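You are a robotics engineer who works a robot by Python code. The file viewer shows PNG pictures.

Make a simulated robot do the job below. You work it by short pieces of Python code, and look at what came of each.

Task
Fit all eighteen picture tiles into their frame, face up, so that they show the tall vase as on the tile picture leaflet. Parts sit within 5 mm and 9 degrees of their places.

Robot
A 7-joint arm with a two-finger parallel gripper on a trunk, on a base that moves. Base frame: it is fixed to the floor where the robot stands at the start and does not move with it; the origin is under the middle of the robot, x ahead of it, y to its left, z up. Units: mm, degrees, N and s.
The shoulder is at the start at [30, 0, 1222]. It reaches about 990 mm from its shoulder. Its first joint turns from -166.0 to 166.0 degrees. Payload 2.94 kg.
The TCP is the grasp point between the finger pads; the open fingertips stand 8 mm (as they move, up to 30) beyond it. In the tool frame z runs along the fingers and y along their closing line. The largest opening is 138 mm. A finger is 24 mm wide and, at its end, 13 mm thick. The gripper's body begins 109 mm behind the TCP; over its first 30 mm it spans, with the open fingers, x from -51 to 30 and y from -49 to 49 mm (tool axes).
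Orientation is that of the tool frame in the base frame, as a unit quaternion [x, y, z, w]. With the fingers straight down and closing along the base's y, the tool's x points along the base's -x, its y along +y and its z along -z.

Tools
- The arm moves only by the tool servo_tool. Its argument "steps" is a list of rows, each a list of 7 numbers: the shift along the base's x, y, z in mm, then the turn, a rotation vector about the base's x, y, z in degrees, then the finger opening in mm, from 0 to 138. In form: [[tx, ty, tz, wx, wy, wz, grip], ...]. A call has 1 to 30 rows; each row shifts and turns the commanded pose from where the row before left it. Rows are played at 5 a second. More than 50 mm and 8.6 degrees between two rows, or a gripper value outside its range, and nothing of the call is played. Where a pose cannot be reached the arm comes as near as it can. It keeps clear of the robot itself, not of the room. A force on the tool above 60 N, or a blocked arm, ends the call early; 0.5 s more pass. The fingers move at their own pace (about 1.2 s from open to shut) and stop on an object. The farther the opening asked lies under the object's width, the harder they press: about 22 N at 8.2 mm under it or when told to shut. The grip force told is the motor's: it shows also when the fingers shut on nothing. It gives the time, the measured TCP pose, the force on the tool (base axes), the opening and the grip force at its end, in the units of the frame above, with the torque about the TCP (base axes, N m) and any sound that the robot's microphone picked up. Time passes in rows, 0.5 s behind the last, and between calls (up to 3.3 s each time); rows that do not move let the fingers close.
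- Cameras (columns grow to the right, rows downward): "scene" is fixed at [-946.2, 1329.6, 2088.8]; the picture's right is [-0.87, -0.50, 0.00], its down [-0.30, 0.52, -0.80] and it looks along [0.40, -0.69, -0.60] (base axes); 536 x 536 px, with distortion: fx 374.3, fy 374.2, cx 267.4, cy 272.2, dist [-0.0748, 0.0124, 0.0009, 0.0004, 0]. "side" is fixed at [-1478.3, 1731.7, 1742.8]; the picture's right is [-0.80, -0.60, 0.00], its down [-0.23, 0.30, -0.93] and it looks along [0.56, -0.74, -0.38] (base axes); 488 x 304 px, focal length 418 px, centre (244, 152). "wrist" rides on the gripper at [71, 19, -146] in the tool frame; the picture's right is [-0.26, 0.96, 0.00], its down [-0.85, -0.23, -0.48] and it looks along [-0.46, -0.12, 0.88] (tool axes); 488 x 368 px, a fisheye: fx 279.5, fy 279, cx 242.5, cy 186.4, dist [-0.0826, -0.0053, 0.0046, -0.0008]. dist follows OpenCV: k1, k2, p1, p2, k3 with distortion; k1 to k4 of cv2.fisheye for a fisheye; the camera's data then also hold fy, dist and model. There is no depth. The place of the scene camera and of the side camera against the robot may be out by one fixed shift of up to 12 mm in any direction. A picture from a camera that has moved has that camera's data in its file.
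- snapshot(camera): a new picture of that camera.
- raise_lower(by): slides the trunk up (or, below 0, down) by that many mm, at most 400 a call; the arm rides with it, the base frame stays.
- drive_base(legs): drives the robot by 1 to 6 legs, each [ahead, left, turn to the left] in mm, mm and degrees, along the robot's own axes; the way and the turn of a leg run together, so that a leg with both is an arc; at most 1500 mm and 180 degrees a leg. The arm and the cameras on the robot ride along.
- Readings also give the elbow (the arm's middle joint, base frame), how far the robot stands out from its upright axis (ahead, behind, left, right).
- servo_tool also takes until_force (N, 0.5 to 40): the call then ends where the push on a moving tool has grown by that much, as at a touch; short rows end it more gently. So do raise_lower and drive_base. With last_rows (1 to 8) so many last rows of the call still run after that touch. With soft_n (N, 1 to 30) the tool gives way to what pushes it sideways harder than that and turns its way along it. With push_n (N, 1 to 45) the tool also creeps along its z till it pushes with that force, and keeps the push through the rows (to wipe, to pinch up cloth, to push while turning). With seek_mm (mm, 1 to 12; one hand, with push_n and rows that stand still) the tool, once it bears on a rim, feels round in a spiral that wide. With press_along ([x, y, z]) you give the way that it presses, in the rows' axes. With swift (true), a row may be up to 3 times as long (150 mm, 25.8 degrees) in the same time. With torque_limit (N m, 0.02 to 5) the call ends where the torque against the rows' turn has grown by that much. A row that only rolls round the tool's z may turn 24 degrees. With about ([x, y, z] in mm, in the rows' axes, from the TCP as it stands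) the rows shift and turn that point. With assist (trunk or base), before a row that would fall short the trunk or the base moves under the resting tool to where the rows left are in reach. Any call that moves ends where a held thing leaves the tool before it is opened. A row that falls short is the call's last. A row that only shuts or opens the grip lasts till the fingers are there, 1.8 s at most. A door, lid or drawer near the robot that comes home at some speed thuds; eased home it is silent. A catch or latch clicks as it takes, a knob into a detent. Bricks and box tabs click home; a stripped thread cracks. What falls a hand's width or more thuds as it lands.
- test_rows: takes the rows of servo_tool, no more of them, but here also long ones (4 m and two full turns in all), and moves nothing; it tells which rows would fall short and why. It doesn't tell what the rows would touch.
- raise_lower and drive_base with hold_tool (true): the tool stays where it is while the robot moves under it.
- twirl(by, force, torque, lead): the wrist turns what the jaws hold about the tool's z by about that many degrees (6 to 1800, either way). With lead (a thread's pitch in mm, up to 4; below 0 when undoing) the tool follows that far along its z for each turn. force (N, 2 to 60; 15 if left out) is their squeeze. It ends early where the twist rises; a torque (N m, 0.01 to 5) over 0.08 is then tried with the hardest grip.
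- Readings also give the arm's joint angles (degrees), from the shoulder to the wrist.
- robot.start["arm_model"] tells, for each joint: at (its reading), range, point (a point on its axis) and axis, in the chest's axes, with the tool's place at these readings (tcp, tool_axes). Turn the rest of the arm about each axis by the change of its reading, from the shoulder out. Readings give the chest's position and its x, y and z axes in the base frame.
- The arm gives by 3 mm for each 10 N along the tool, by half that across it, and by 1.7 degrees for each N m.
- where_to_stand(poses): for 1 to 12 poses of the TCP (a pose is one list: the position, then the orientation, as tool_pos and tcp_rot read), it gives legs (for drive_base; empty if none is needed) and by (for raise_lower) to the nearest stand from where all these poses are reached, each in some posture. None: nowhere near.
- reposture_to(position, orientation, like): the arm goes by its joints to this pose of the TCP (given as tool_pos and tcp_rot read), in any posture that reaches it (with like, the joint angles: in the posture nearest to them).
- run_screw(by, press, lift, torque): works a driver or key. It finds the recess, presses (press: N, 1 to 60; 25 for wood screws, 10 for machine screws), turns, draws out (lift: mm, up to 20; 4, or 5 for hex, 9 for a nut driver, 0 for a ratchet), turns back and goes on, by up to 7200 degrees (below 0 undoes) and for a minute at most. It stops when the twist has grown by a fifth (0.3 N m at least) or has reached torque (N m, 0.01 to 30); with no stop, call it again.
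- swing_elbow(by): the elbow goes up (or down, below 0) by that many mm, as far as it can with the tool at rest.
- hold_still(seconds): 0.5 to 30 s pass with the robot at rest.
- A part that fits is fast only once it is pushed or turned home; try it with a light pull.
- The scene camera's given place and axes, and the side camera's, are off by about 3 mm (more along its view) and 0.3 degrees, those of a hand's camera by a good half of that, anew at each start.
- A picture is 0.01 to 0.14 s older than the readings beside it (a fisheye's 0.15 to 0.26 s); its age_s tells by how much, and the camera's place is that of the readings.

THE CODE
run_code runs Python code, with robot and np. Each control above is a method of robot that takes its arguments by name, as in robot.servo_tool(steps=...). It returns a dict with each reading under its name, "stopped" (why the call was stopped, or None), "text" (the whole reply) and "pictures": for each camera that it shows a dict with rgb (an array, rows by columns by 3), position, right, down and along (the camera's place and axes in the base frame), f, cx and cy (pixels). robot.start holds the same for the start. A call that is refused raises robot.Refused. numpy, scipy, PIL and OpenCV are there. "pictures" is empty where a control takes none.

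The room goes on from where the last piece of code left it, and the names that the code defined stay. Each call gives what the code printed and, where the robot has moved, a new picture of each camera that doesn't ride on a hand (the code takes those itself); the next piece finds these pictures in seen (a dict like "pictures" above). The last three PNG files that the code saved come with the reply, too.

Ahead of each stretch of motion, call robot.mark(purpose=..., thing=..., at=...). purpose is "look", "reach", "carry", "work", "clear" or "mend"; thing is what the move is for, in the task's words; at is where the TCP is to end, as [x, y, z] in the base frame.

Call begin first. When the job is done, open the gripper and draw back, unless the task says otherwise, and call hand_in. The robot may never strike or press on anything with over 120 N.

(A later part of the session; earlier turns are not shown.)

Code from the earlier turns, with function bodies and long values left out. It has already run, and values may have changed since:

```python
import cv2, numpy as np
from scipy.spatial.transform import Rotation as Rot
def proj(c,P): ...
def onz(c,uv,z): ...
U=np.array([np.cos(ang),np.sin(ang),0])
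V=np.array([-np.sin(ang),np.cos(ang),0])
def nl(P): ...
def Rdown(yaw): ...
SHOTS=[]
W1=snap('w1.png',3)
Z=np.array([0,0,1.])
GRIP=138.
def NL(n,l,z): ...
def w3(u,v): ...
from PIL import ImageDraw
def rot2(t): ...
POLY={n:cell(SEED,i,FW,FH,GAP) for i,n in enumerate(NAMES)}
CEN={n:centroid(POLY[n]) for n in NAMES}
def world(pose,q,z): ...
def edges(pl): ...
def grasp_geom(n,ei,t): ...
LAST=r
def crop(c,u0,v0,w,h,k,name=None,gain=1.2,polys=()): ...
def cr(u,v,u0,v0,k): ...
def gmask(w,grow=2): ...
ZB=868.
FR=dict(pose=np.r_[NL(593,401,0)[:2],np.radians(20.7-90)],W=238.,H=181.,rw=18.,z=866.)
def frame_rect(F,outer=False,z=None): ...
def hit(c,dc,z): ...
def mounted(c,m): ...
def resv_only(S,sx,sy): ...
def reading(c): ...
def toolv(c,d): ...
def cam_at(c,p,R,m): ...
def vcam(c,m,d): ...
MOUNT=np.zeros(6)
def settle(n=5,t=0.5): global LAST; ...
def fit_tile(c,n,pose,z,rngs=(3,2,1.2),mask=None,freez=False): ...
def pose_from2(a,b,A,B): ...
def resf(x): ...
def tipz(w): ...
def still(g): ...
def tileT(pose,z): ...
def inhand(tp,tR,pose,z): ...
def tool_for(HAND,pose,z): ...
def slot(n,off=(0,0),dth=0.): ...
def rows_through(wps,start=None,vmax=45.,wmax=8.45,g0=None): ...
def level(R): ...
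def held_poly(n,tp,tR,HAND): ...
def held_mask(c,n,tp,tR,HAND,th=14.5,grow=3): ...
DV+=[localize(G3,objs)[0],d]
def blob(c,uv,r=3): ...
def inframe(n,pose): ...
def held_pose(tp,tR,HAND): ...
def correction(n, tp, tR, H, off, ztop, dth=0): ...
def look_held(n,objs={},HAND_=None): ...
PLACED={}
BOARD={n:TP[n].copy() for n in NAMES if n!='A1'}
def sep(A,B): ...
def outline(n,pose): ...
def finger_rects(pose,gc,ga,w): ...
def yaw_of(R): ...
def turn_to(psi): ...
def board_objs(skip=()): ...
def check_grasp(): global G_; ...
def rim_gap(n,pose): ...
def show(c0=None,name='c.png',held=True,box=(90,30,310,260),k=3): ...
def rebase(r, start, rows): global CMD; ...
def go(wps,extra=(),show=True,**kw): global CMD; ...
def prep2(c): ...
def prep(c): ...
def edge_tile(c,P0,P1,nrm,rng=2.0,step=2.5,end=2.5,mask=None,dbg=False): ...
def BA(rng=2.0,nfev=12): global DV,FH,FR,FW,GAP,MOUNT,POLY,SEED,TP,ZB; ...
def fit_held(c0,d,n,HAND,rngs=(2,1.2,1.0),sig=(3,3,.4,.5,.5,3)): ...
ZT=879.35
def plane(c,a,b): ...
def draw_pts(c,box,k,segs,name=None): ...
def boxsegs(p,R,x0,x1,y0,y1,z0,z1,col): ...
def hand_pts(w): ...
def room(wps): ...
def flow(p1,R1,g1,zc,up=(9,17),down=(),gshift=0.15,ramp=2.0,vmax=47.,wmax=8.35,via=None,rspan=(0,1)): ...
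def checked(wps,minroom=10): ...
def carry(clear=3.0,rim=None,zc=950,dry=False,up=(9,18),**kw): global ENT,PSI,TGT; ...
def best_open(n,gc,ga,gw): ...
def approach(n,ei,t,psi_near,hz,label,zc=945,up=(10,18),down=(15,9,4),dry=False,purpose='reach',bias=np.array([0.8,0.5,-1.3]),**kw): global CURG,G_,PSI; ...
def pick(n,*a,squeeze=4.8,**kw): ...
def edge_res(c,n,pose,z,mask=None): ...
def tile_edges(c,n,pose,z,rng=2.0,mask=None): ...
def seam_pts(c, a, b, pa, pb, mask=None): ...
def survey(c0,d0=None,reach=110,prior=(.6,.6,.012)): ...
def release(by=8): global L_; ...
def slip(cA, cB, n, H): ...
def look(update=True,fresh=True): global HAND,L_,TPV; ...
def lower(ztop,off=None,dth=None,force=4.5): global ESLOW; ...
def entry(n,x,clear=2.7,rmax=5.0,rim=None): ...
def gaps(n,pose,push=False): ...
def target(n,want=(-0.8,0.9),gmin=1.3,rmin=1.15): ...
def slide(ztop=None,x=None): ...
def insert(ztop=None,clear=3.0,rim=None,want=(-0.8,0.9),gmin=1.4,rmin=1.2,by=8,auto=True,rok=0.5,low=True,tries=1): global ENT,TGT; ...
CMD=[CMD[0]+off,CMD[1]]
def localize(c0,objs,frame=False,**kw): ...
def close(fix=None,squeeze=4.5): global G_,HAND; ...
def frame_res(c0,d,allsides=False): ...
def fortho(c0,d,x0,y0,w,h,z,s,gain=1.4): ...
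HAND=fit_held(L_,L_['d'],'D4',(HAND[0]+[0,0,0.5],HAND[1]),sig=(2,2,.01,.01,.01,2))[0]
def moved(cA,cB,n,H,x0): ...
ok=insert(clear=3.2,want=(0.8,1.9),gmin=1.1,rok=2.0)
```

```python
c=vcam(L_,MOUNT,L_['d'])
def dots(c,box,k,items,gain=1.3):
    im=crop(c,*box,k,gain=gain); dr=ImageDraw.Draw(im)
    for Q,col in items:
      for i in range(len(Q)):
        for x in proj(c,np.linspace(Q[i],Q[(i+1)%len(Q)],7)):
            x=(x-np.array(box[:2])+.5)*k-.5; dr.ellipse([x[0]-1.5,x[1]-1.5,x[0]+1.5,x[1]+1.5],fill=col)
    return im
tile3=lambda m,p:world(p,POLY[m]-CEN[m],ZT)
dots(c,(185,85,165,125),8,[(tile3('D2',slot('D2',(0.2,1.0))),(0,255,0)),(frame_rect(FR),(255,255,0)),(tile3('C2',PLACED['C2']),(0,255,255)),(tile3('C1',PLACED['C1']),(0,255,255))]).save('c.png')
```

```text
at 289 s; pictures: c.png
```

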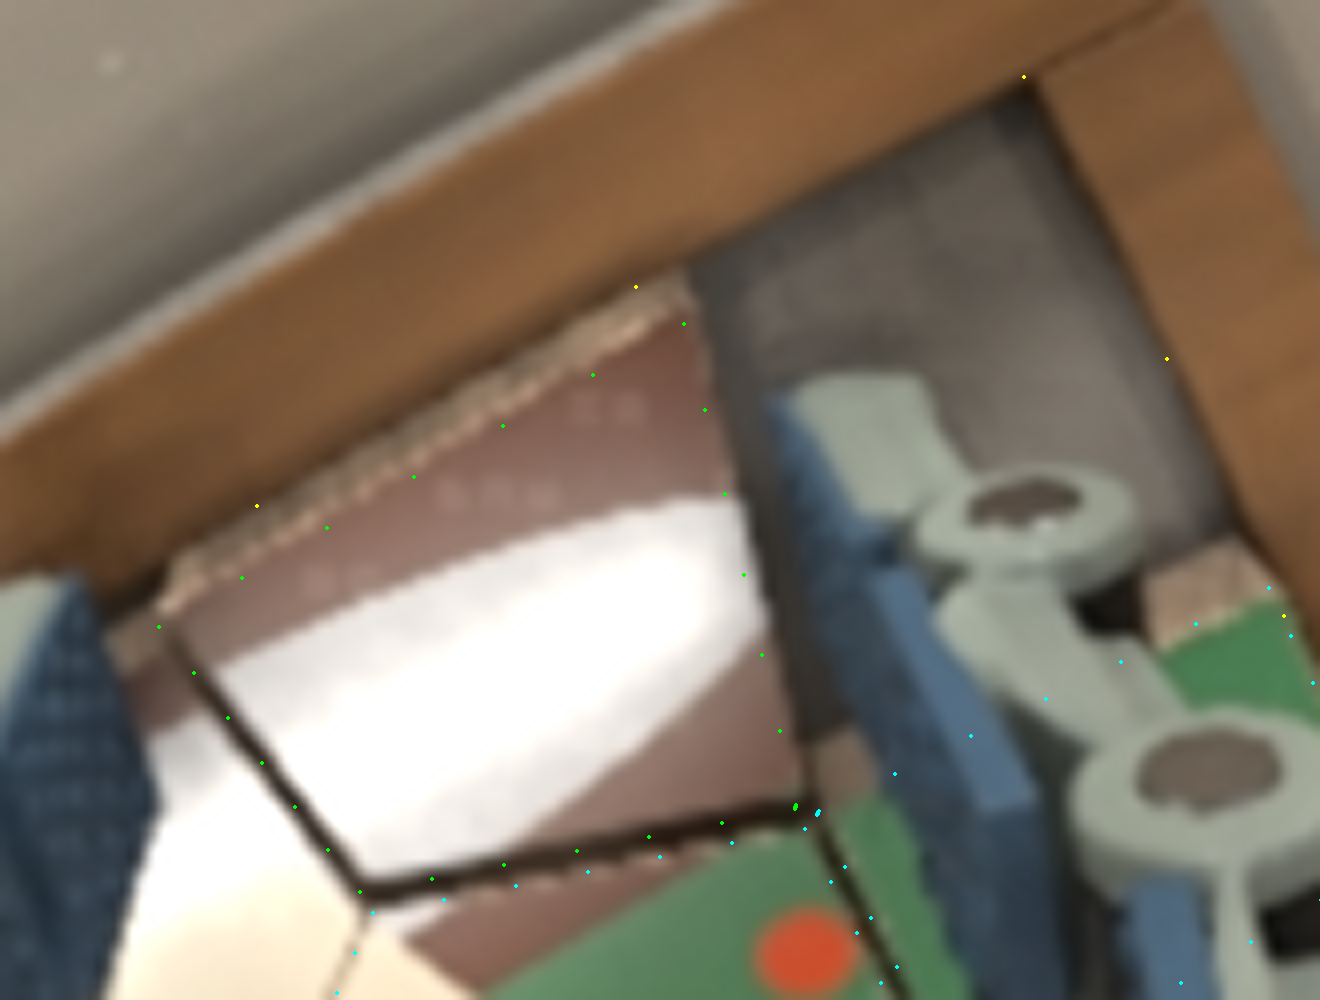

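```python
PLACED['D2']=slot('D2',(-0.6,0.2)); PLACED['D3']=slot('D3',(0.0,2.7)); PLACED['C2']=slot('C2',(-0.3,1.5),0.2)
d,P=survey(L_,prior=(.4,.4,.01)); PLACED.update(P); print({m:inframe(m,p).round(1).tolist() for m,p in PLACED.items() if m[0] in 'CD'})
Gd4=[c0 for c0 in SHOTS if 'd' in c0 and 'held' not in c0 and 'placed' not in c0 and abs(c0['tool_pos'][0]-832)<6]
for c0 in Gd4:
    p,z,inf=fit_tile(vcam(c0,MOUNT,np.zeros(6)),'D1',BOARD['D1'],ZB,rngs=(3,2,1.2)); print(p,np.degrees(p[2])%360,BOARD['D1'],np.degrees(BOARD['D1'][2])%360,inf)
gc,ga,gw=grasp_geom('D1',1,13); pw=world(BOARD['D1'],gc[None],0)[0]; pp=world(slot('D1'),gc[None],0)[0]; print(nl(pw),nl(pp))
poses=[[float(pw[0]),float(pw[1]),z]+[float(x) for x in Rdown(8).as_quat()] for z in (893.,925.)]+[[float(pp[0]),float(pp[1]),z]+[float(x) for x in Rdown(4).as_quat()] for z in (912.,935.)]
print(robot.where_to_stand(poses=poses)['text']); print(robot.where_to_stand(poses=poses[:2])['text'])
for n_,l_ in [(151,68),(155,-60),(160,-60),(165,-50),(165,-70),(170,-50)]:
    sh=NL(n_+30,l_,0); print(n_,l_,round(np.linalg.norm((pw-sh)[:2])),round(np.linalg.norm((pp-sh)[:2])))
c1=vcam(W1,MOUNT,DV[0]); 
for q in [(352,345),(600,228),(900,150),(1200,118),(1450,130)]: print(nl(onz(c1,w3(*q),852)[0]))
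```

```text
{'C1': [-0.7, 0.5, 1.5], 'C2': [-0.4, 1.6, 0.2], 'C3': [-0.4, 2.2, 0.5], 'C4': [-1.2, 1.0, 0.0], 'D5': [0.0, 2.1, 1.4], 'D4': [-1.1, 0.8, 0.3], 'D3': [-0.2, 2.8, 0.0], 'D2': [-0.9, 0.1, -0.0]}
[877.49 123.25   5.1 ] 291.99032014350456 [872.1  120.04   5.15] 295.00924476535454 (55, 0.15, 4)
[872.78 122.96   5.2 ] 297.89291527449603 [872.1  120.04   5.15] 295.00924476535454 (36, 0.18, 4)
[ 875.19 -179.01] [533.62 492.58]
legs: None
by: None
legs: None
by: None
151 68 737 552
155 -60 700 653
160 -60 695 651
165 -50 692 640
165 -70 689 657
170 -50 687 637
[ 436.87 -249.86]
[ 425.71 -101.03]
[424.51  49.51]
[424.11 230.5 ]
[419.78 503.96]
at 289 s; pictures: scene, side
```

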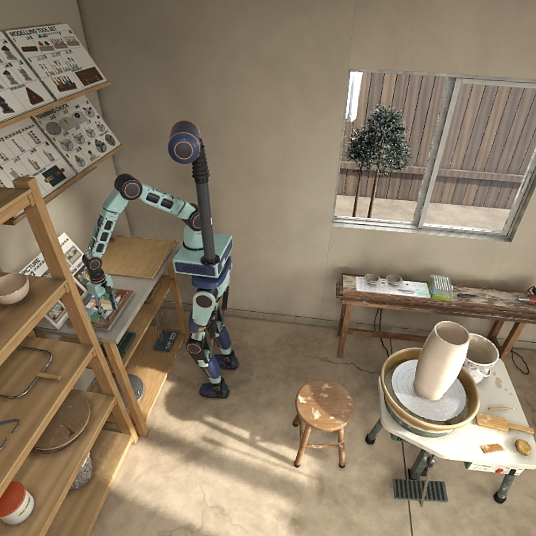

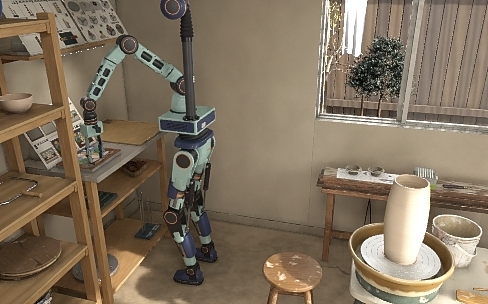

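```python
sh=np.array(LAST['chest position'])+30*np.array([np.cos(np.radians(18.8)),np.sin(np.radians(18.8)),0]); print(nl(sh),sh[2])
dirn=NL(1,-0.16,0); dirn/=np.linalg.norm(dirn)
for dist in (690,696,700,704,708,715):
    out=[]
    for z in (893,925):
        p=sh+dirn*dist; p[2]=z
        rows=[[0,0,30,0,0,0,60],[*map(float,p-CMD[0]-Z*30),0,0,3,60]]
        out.append(robot.test_rows(steps=rows)['text'][:230].replace('\n',' '))
    print(dist,out)
c0=Gd4[-1]; c=vcam(c0,MOUNT,c0['d'])
pts=[cr(310,378,130,70,3),cr(450,362,130,70,3),cr(461,512,130,70,3),cr(292,530,130,70,3)]
Pw=onz(c,pts,ZB)[:,:2]; pl=POLY['D1']-CEN['D1']; print(pl,np.linalg.norm(Pw-np.roll(Pw,-1,0),axis=1),edges(pl)[2])
best=None
for k in range(4):
    A=np.roll(pl,k,0); H=(A-A.mean(0)).T@(Pw[::-1]-Pw.mean(0)); th=np.arctan2(H[0,1]-H[1,0],H[0,0]+H[1,1]); ps=np.r_[Pw.mean(0)-rot2(th)@A.mean(0),th]; e=np.abs(world(ps,A,0)[:,:2]-Pw[::-1]).max()
    if best is None or e<best[0]: best=(e,ps)
print(best,np.degrees(best[1][2])%360)
p,z,inf=fit_tile(c,'D1',best[1],ZB,rngs=(1.5,1.2),mask=gmask(c0['width'],0)); print(p,np.degrees(p[2])%360,inf,edge_res(c,'D1',p,ZB,gmask(c0['width'],0)))
dots(c,(205,165,100,95),8,[(world(p,pl,ZB),(0,255,0))],gain=1.6).save('c.png')
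```

```text
[179.4   68.62] 1220.7
690 ['every row is in reach', 'every row is in reach']
696 ['every row is in reach', 'every row is in reach']
700 ['every row is in reach', 'every row is in reach']
704 ['every row is in reach', 'every row is in reach']
708 ['every row is in reach', 'every row is in reach']
715 ['every row is in reach', 'every row is in reach']
[[-17.8  -23.4 ]
 [ 14.99 -23.4 ]
 [ 28.28  21.38]
 [-17.8   24.19]] [33.63 47.04 46.04 48.52] [32.79 46.72 46.16 47.59]
(np.float64(1.0468754091518804), array([876.2 , 122.84,  -1.18])) 292.4588974756749
[876.34 122.39  -1.2 ] 291.4596988482486 (51, 0.18, 4) {'C1': (11, -0.04), 'D2': (15, 0.07), 'L': (14, 0.08), 'B': (11, -0.03)}
at 289 s; pictures: scene, side, c.png
```

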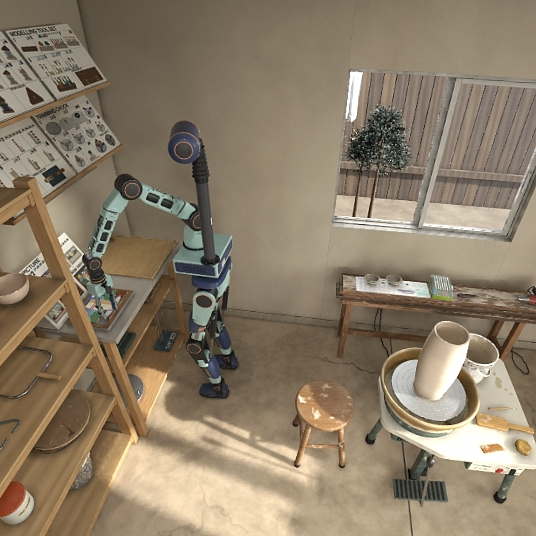

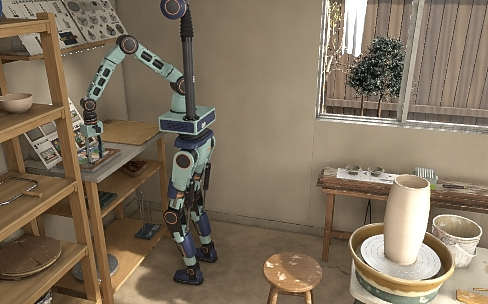

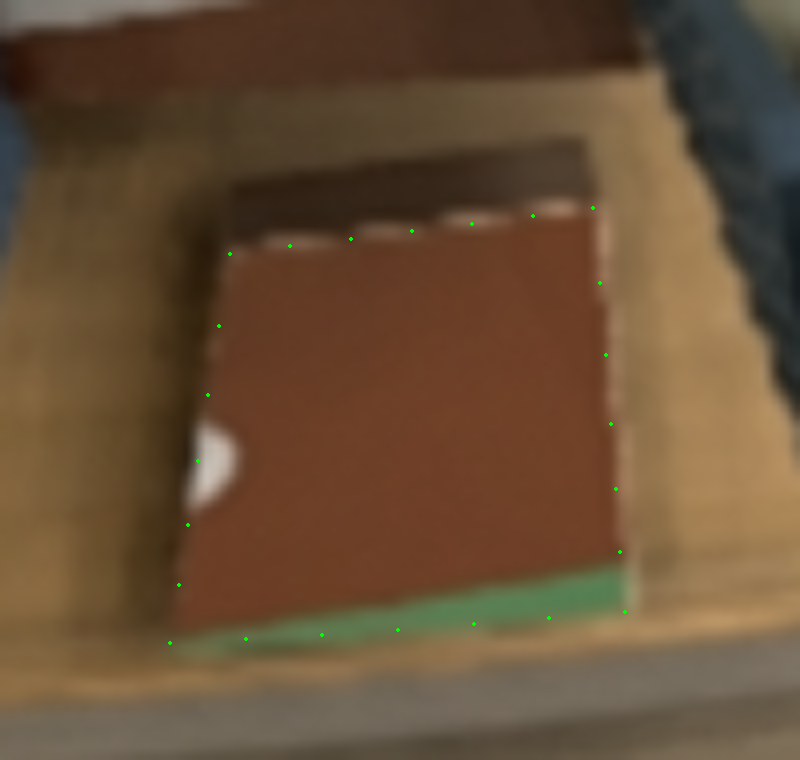

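```python
BOARD['D1']=p.copy()
robot.mark(purpose='clear',thing=CURG['label'],at=[float(x) for x in CMD[0]+Z*36])
go([(CMD[0]+Z*12,CMD[1],GRIP),(CMD[0]+Z*36,CMD[1],GRIP)])
b0=np.array(LAST['robot x, y, heading']); goal=NL(163,-75,0); dv=Rot.from_euler('z',-b0[2],degrees=True).apply(goal-np.r_[b0[:2],0]); print(dv)
robot.mark(purpose='reach',thing='brown corner tile (bottom row, left)',at=[float(x) for x in CMD[0]+goal-np.r_[b0[:2],0]])
r=robot.drive_base(legs=[[float(dv[0]),float(dv[1]),0.0]]); LAST=r; print(r['text'])
OV=settle(8); print(LAST['tool_pos'],LAST['robot x, y, heading'],nl(np.r_[LAST['robot x, y, heading'][:2],0]))
OV['on_board']=[]; d,P=survey(OV,prior=(.5,.5,.01)); OV['d']=d; print(d,{m:inframe(m,q).round(1).tolist() for m,q in P.items()})
show(OV,held=False,box=(60,0,428,320),k=3)
```

```text
t 289.6 J [-47.5, 40.3, 2.5, 101.4, -2.6, 38.2, 65.8] off [0.29 0.43 0.99] F [0.4, 1.3, -0.1] w 59.5 chest z 1220.7
[  13.82 -142.44    0.  ]
clock: 291.7
tool_pos: [392.0, 462.5, 947.7]
tcp_rot: [-0.04, 0.999, 0.001, 0.0]
ft_force: [0.5, -0.6, -0.3]
ft_torque: [0.0, -0.03, 0.01]
width: 59.5
grip_force: 0.0
joint angles: [-47.5, 40.4, 2.5, 101.3, -2.6, 38.3, 65.8]
elbow: [308.8, 233.4, 1471.9]
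trunk travel left (down, up): [-441.0, 13.0]
robot x, y, heading: [175.6, -13.7, 18.9]
stands out: [411.0, 283.0, 441.0, 283.0]
chest position: [176.8, -14.8, 1221.1]
chest axes: [[0.9464, 0.3229, 0.0], [-0.3229, 0.9464, 0.0002], [0.0001, -0.0001, 1.0]]
[392.1, 462.3, 947.6] [175.7, -14.0, 18.9] [160.95 -71.85]
[ 1.16  0.37  0.63 -0.08  0.09 -0.01] {'A1': [0.4, 1.2, 0.1], 'A2': [0.1, 0.1, 0.1], 'A3': [-0.3, 0.2, -0.1], 'A4': [-1.9, -0.0, -0.0], 'B1': [-0.7, -0.3, -0.7], 'B2': [0.6, 1.3, -0.2], 'B3': [-0.4, 1.4, 0.4], 'B4': [-1.0, 1.6, 0.5], 'B5': [0.5, 0.8, 0.3], 'C1': [-0.7, 0.7, 1.5], 'C2': [-0.4, 1.6, 0.3], 'C3': [-0.4, 2.3, 0.5], 'C4': [-1.1, 1.2, 0.1], 'D5': [0.2, 2.1, 1.7], 'D4': [-1.0, 1.6, 0.2], 'D3': [-0.0, 3.3, 0.1], 'D2': [-0.6, 0.1, 0.1]}
at 292 s; pictures: scene, side, c.png
```

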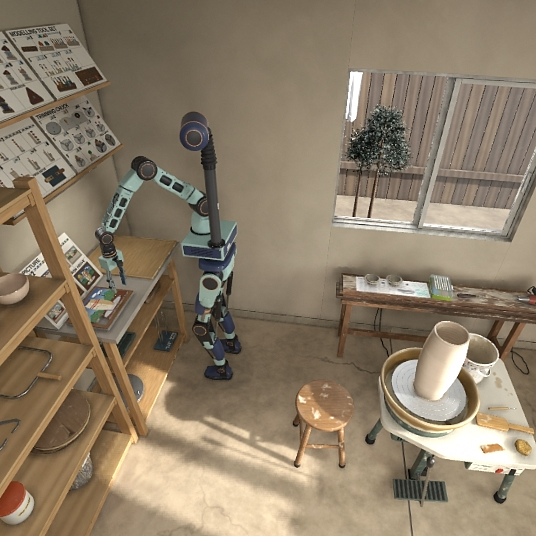

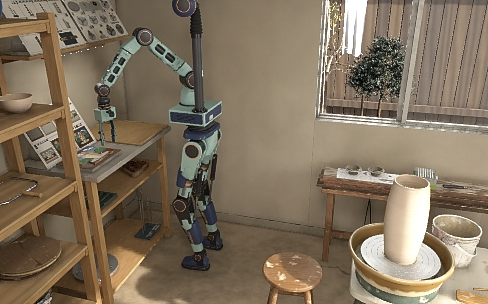

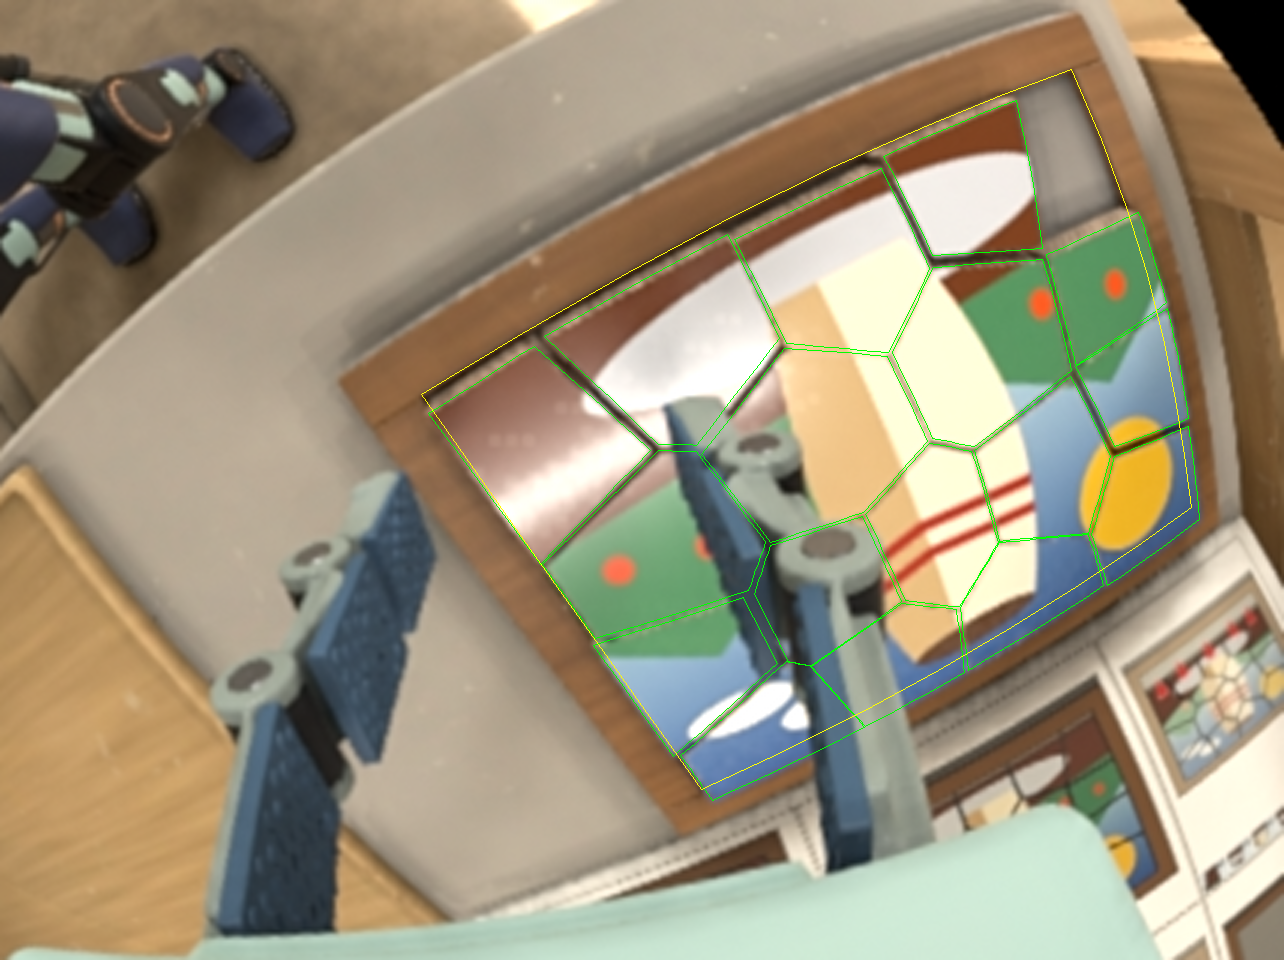

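```python
import inspect
from PIL import Image
for cam in ['scene','side','wrist']:
    r=robot.snapshot(camera=cam)
    im=r['pictures'][cam]['rgb']
    Image.fromarray(im).resize((im.shape[1]*2,im.shape[0]*2),Image.LANCZOS).save(f'{cam}.png')
print(r['text'])
```

```text
taken
at 292 s; pictures: scene.png, side.png, wrist.png
```

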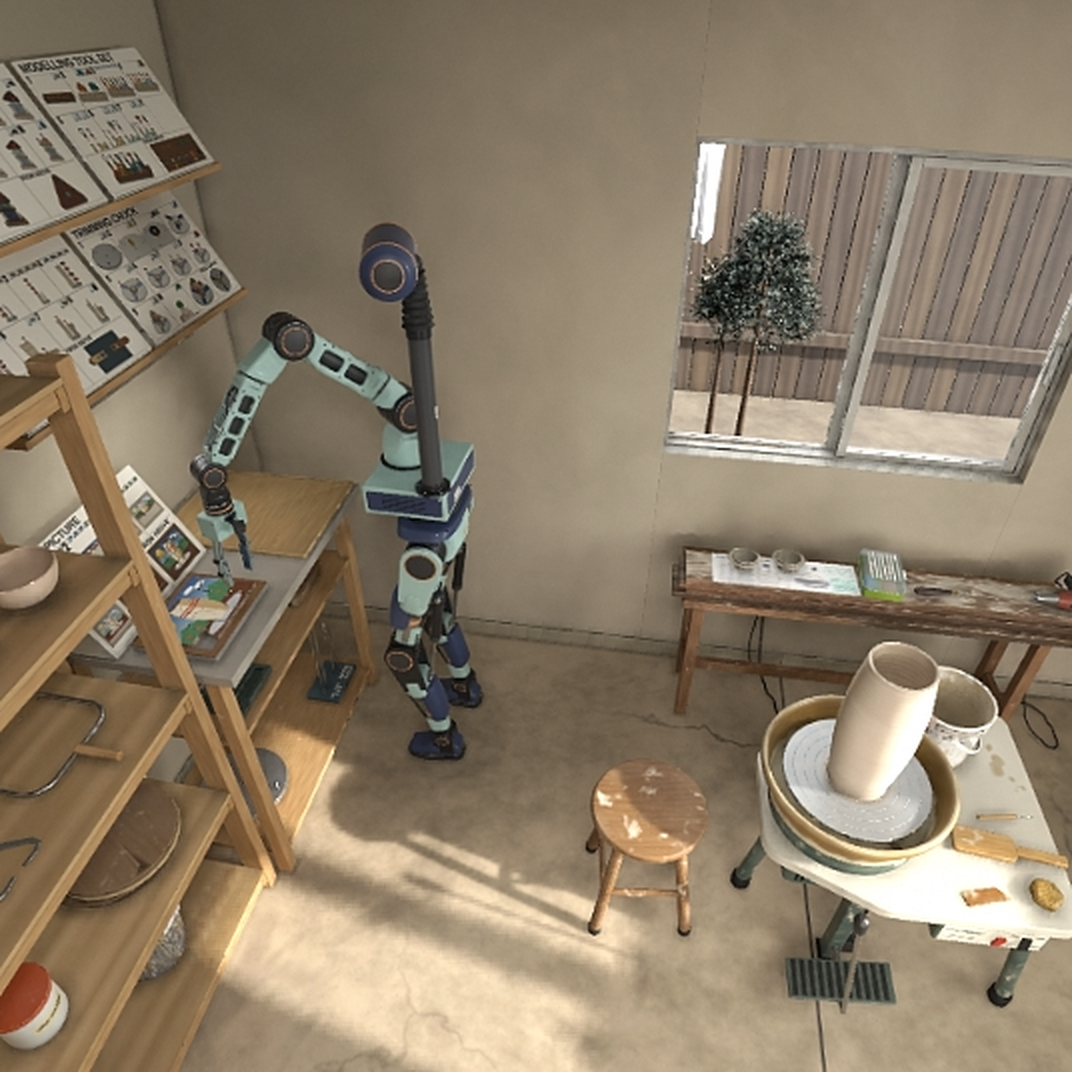

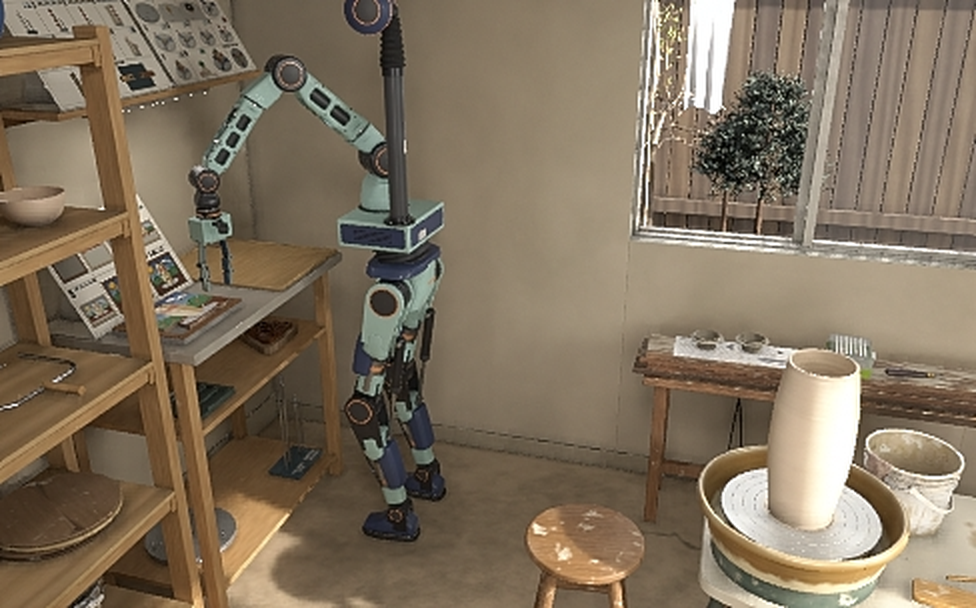

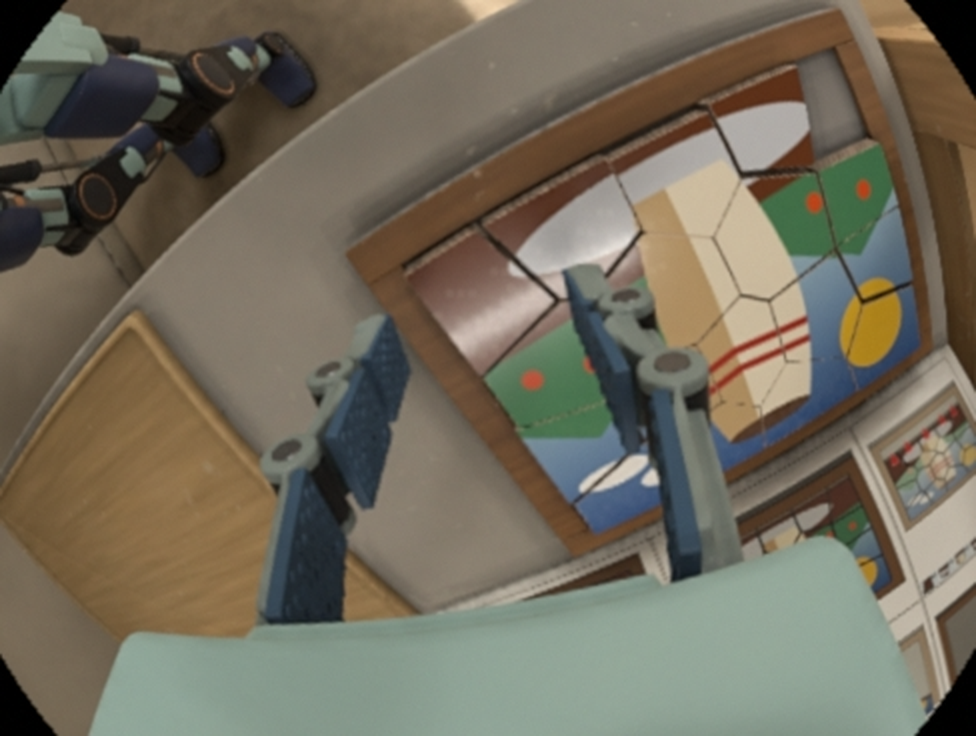

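```python
PLACED.update(P)
CMD=[toolv(OV,OV['d'])[0]-np.array([1.0,0.3,1.0]), Rdown(4.7)]
PSI=4.7; ESLOW=np.zeros(2)
print(CMD[0], reading(OV)[0], yaw_of(reading(OV)[1]), yaw_of(toolv(OV,OV['d'])[1]), OV['d'])
print(BOARD)
approach('D1',1,13,8,25.0,'brown corner tile (bottom row, left)',up=(),bias=np.array([1.5,0.5,-1.8]),dry=True)
```

```text
[392.26 462.37 947.23] [392.1 462.3 947.6] 4.53444867057816 4.5214953218304075 [ 1.16  0.37  0.63 -0.08  0.09 -0.01]
{'D1': array([876.34, 122.39,  -1.2 ])}
D1 grasp [889.16 124.96 894.06] yaw 4.9 w 45.8 open 59.4 shift 0.0 finger room 6.5
   rows 19 room to leaflet, shelves, wall [ 51. 253.  12.] every row is in reach
at 292 s; pictures: scene, side
```

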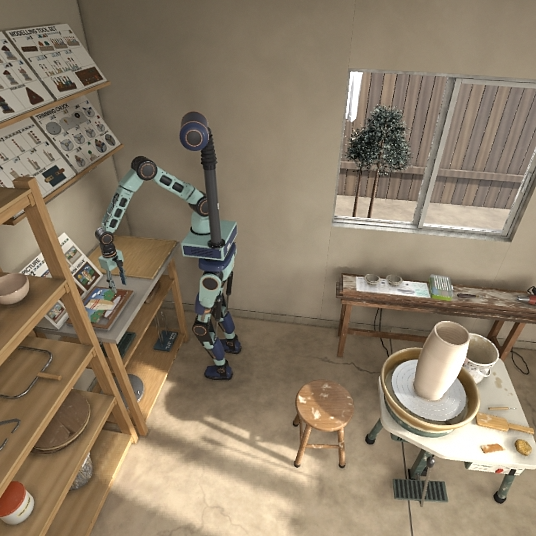

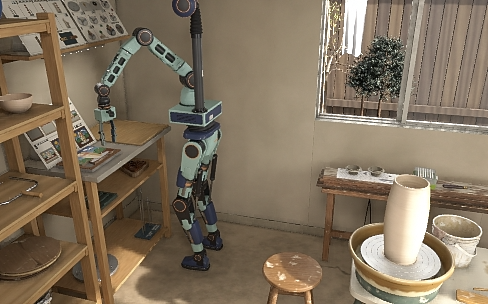

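```python
print(nl(np.r_[BOARD['D1'][:2],0]), U, V)
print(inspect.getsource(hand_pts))
H=hand_pts(59.4); pg=np.array([889.16,124.96,894.06]); Pw=pg+Rdown(4.9).apply(H[:,:3]); k=np.argsort(-(Pw@U+H[:,3]))[:5]
print(np.c_[H[k],Pw[k]@U,Pw[k]@V,Pw[k][:,2]])
for cam in ['scene','side']:
    c=robot.snapshot(camera=cam)['pictures'][cam]
    print(cam, {k:v for k,v in c.items() if k!='rgb'})
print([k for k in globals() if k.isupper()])
```

```text
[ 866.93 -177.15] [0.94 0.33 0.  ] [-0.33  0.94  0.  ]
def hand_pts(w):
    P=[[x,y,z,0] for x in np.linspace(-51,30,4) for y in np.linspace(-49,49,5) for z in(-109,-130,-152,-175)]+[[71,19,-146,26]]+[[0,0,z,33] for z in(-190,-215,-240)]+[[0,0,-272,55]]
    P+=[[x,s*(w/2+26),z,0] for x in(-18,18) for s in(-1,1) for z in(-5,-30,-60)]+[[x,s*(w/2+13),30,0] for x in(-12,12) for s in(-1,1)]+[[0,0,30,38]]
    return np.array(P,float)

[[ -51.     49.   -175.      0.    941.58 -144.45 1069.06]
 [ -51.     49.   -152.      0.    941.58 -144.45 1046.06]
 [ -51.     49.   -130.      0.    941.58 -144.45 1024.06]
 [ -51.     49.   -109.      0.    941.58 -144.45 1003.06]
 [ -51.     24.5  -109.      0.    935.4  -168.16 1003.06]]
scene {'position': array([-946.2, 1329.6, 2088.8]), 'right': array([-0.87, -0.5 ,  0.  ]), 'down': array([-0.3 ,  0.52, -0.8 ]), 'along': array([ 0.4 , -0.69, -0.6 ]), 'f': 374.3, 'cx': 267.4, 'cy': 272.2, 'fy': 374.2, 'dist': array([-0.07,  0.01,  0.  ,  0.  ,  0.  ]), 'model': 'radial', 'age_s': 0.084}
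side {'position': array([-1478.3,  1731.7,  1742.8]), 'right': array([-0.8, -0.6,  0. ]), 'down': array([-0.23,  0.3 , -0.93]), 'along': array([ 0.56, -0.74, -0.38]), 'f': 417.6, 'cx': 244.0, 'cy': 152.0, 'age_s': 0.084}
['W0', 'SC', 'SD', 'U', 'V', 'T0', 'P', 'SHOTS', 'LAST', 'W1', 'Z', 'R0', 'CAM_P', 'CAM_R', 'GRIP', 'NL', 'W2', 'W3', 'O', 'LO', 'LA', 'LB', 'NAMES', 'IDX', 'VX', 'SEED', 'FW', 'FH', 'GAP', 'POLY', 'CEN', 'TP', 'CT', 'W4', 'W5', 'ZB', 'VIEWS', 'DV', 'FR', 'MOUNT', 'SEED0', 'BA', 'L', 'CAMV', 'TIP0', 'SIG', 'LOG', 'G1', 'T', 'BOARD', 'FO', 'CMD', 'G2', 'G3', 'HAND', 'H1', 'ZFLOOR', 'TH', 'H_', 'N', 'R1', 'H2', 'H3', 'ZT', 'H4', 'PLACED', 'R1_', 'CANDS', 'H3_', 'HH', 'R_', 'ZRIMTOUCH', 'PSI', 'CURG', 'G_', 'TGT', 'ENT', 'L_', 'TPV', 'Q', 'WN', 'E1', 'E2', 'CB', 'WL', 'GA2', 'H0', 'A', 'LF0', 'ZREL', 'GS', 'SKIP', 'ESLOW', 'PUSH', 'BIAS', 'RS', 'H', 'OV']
at 292 s; pictures: none, as the robot has not moved
```

```python
def avg(cam,n=6):
    cs=[robot.snapshot(camera=cam)['pictures'][cam] for _ in range(n)]
    c=dict(cs[0]); c['rgb']=np.mean([x['rgb'].astype(np.float32) for x in cs],0); return c
S1=avg('scene'); S2=avg('side')
D1o=world(BOARD['D1'],POLY['D1']-CEN['D1'],ZB)
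wall=np.array([NL(955,-330,856),NL(955,400,856),NL(955,400,1200),NL(955,-330,1200)])
print(proj(S1,D1o).round(), proj(S2,D1o).round())
a=dots(S1,(60,190,140,130),7,[(D1o,(0,255,0)),(wall,(255,0,0))],gain=1.2); a.save('a.png')
b=dots(S2,(40,80,140,100),7,[(D1o,(0,255,0)),(wall,(255,0,0))],gain=1.2); b.save('b.png')
```

```text
[[113. 241.]
 [115. 238.]
 [110. 237.]
 [106. 241.]] [[112. 122.]
 [115. 121.]
 [110. 119.]
 [106. 121.]]
at 292 s; pictures: a.png, b.png
```

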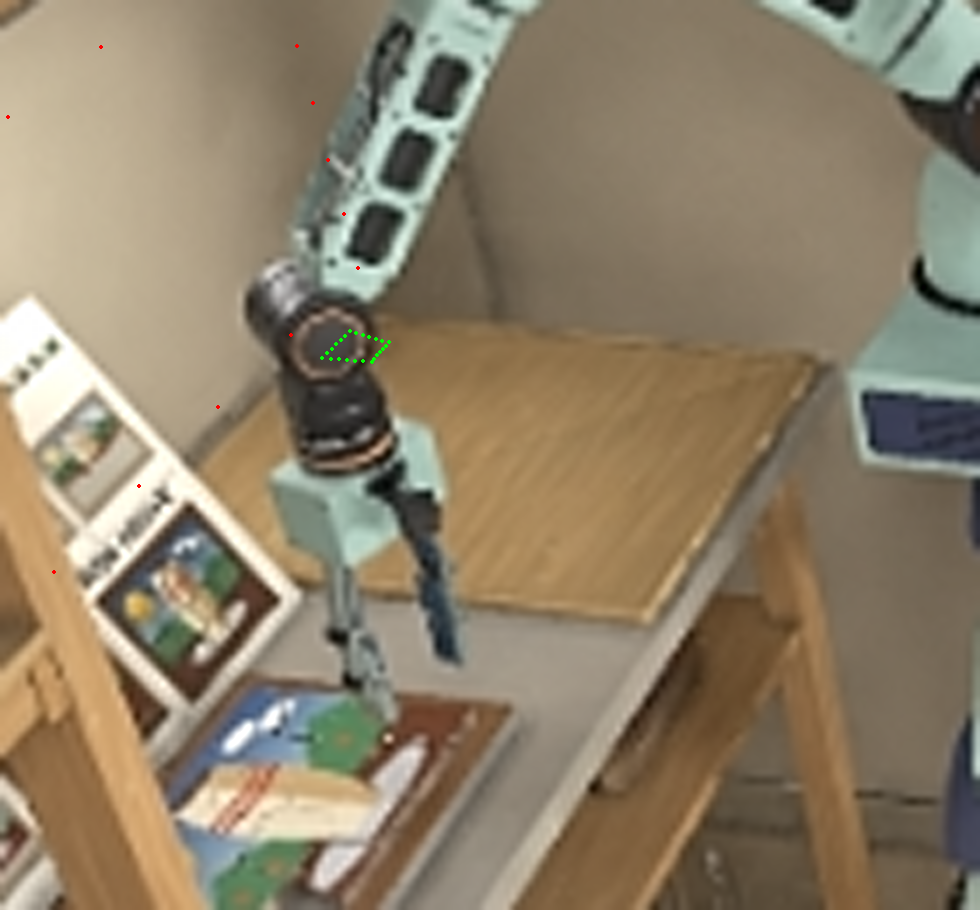

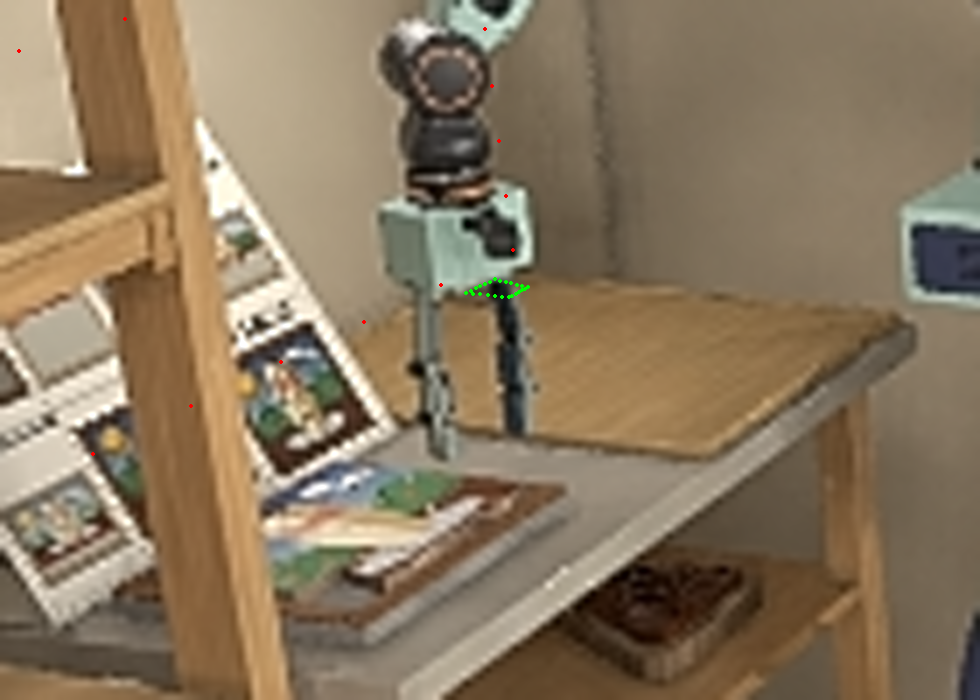

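```python
ok=pick('D1',1,13,8,25.0,'brown corner tile (bottom row, left)',up=(),bias=np.array([1.5,0.5,-1.8]))
print(ok)
c=vcam(G_,MOUNT,G_['d']); pp=CURG.get('from',BOARD.get('D1'))
dots(c,(110,50,270,240),4,[(world(pp,POLY['D1']-CEN['D1'],ZB),(0,255,0))]).save('c.png')
```

```text
D1 grasp [889.16 124.96 894.06] yaw 4.9 w 45.8 open 59.4 shift 0.0 finger room 6.5
   rows 19 room to leaflet, shelves, wall [ 51. 253.  12.] every row is in reach
   t 296.6 J [8.9, 76.6, 2.6, 36.5, -2.4, 65.8, 7.0] off [0.64 0.44 2.64] F [-6.4, -3.2, 3.4] w 59.5 chest z 1219.7
   loc [ 0.07 -0.6  -0.45 -0.    0.   -0.03] (58, 0.11) error in tool axes [-2.23  0.15 -0.39] tool-cmd [ 0.71 -0.16  2.19] [ 0.59 -1.14 -0.62] tile [-0.16  0.06  0.01] 869.7 (59, 0.07, 4) F [-3.95, -1.91, 2.34]
D1 closed: w 45.9 (model 45.8) force 10.7 F [0.14, -0.36, 0.27] landmarks (0, 0) tile moved [-0.7  1.2] 0.4 z 869.3 (48, 0.07, 4) in hand [11.8  -1.51 23.21]
True
at 299 s; pictures: scene, side, c.png
```

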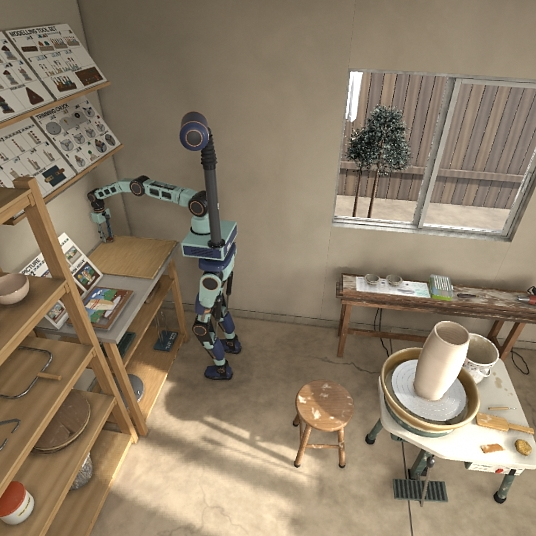

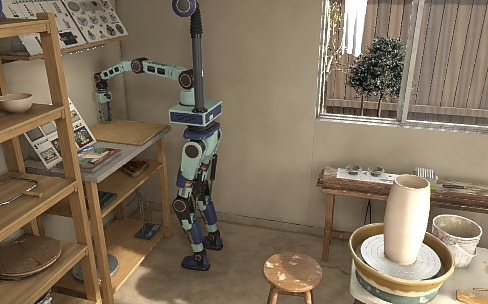

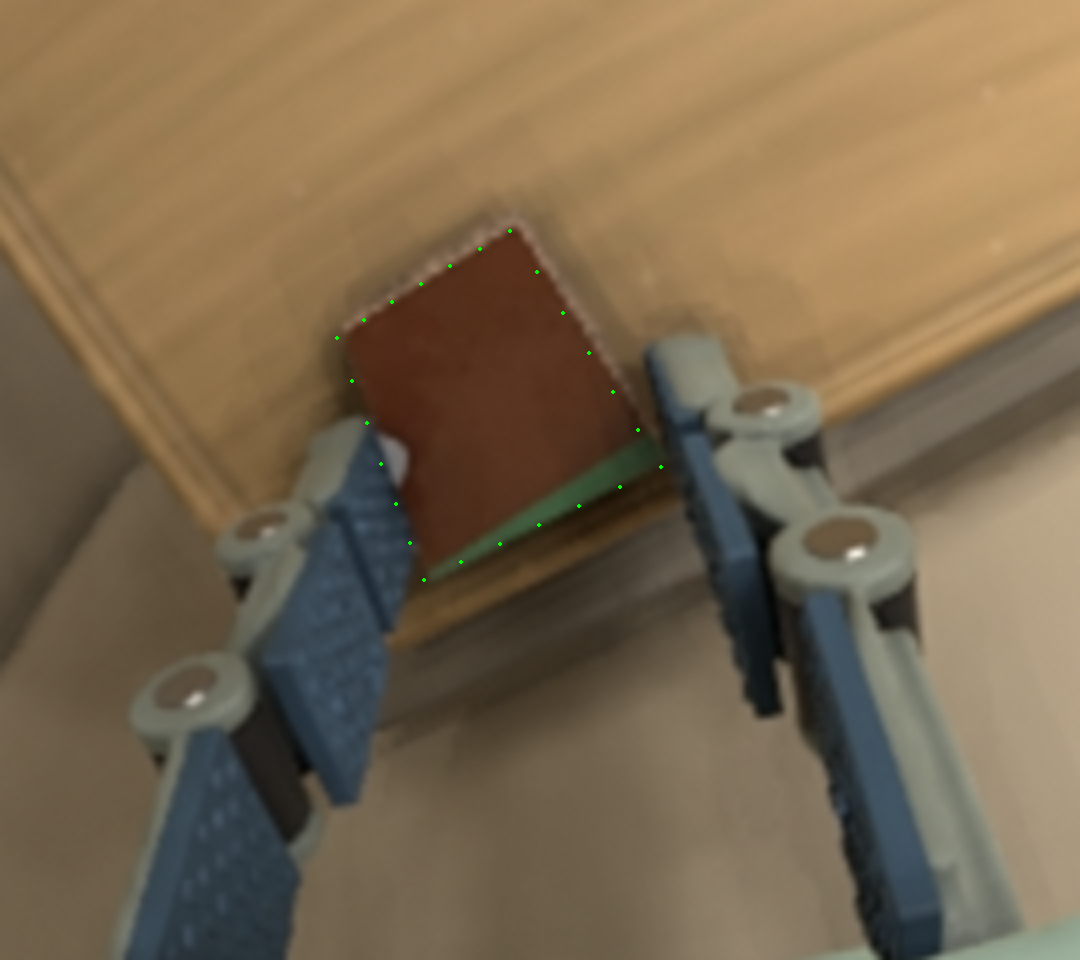

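```python
c0=G_; 
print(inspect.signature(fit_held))
H_,x,info2=fit_held(c0,c0['d'],'D1',HAND,rngs=(2.5,1.5,1.0),sig=(3,3,3,.2,.2,3))
print(HAND[0],HAND[1].as_rotvec(degrees=True),x,info2)
print(LAST['mean force'],LAST['ft_torque'],LAST['tool_pos'],CMD[0])
_flow=flow
def flow_away(p1,R1,g1,zc,up=(9,18),**kw):
    global CMD
    p0,R0_=CMD; pre=[(p0+9*Z-3*U,R0_,GRIP,60),(p0+27*Z-14*U,R0_,GRIP,60)]
    CMD=[pre[-1][0],R0_]
    try: w=_flow(p1,R1,g1,zc,up=(),**kw)
    finally: CMD=[p0,R0_]
    return pre+w
flow=flow_away
try:
    carry(clear=3.2,via=[NL(600,30,0)],dry=True)
finally: flow=_flow
print(GRIP)
show(G_,box=(110,50,270,240),k=4)
```

```text
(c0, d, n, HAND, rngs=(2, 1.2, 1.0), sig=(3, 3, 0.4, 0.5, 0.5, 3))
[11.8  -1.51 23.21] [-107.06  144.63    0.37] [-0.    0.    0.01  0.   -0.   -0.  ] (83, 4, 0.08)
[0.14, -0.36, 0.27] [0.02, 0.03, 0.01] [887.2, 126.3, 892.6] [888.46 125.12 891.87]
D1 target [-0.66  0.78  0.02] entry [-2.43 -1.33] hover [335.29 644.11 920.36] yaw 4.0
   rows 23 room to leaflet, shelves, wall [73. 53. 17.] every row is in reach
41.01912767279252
at 299 s; pictures: scene, side, c.png
```

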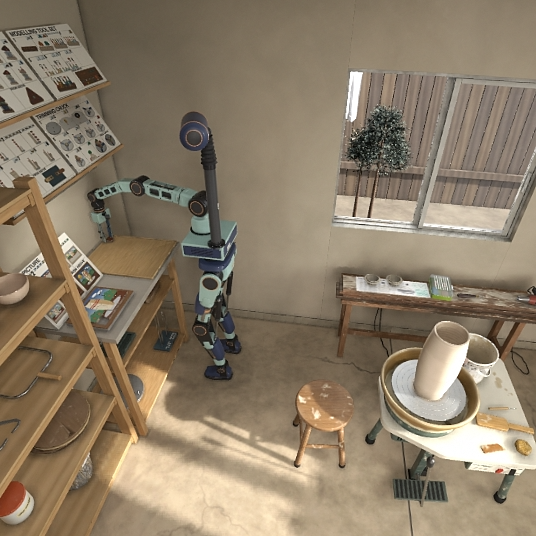

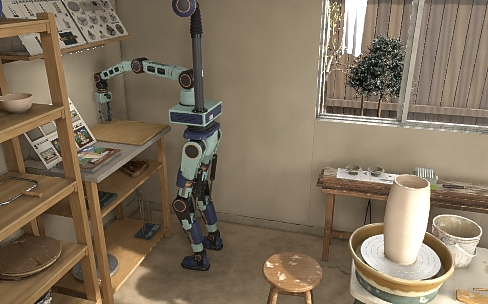

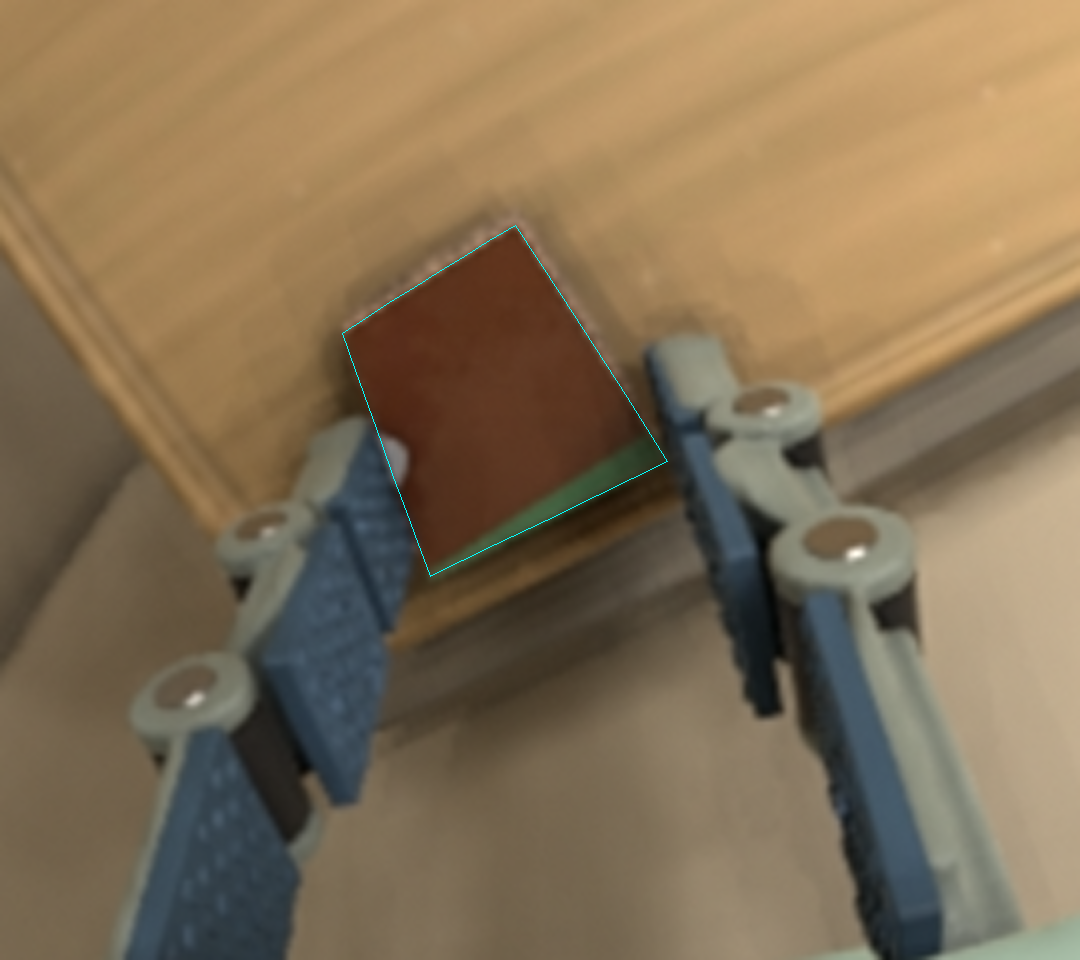

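```python
flow=flow_away
try:
    ok=carry(clear=3.2,via=[NL(600,30,0)])
finally: flow=_flow
print(ok)
show(box=(90,30,310,260),k=3)
```

```text
D1 target [-0.66  0.78  0.02] entry [-2.43 -1.33] hover [335.29 644.11 920.36] yaw 4.0
   rows 23 room to leaflet, shelves, wall [73. 53. 17.] every row is in reach
   t 304.1 J [-58.9, 65.7, 1.9, 54.3, -1.8, 59.8, 75.7] off [ 1.01  1.39 -1.26] F [0.4, -0.3, -1.9] w 45.9 chest z 1219.9
   in frame [-2.92  0.95 -0.08] top 896.4 tool z 919.6 gaps {'C1': 1.3, 'C2': 5.5, 'D2': 4.1} rim [-1.1, 2.2] | hand [ 0.4  0.2 -0.4] (86, 4, 0.16) moved {} err [ 2.2  1.  -0.8] loc [ 1.2 -0.2  0.3] F [0.04, -0.29, -0.16]
True
at 305 s; pictures: scene, side, c.png
```

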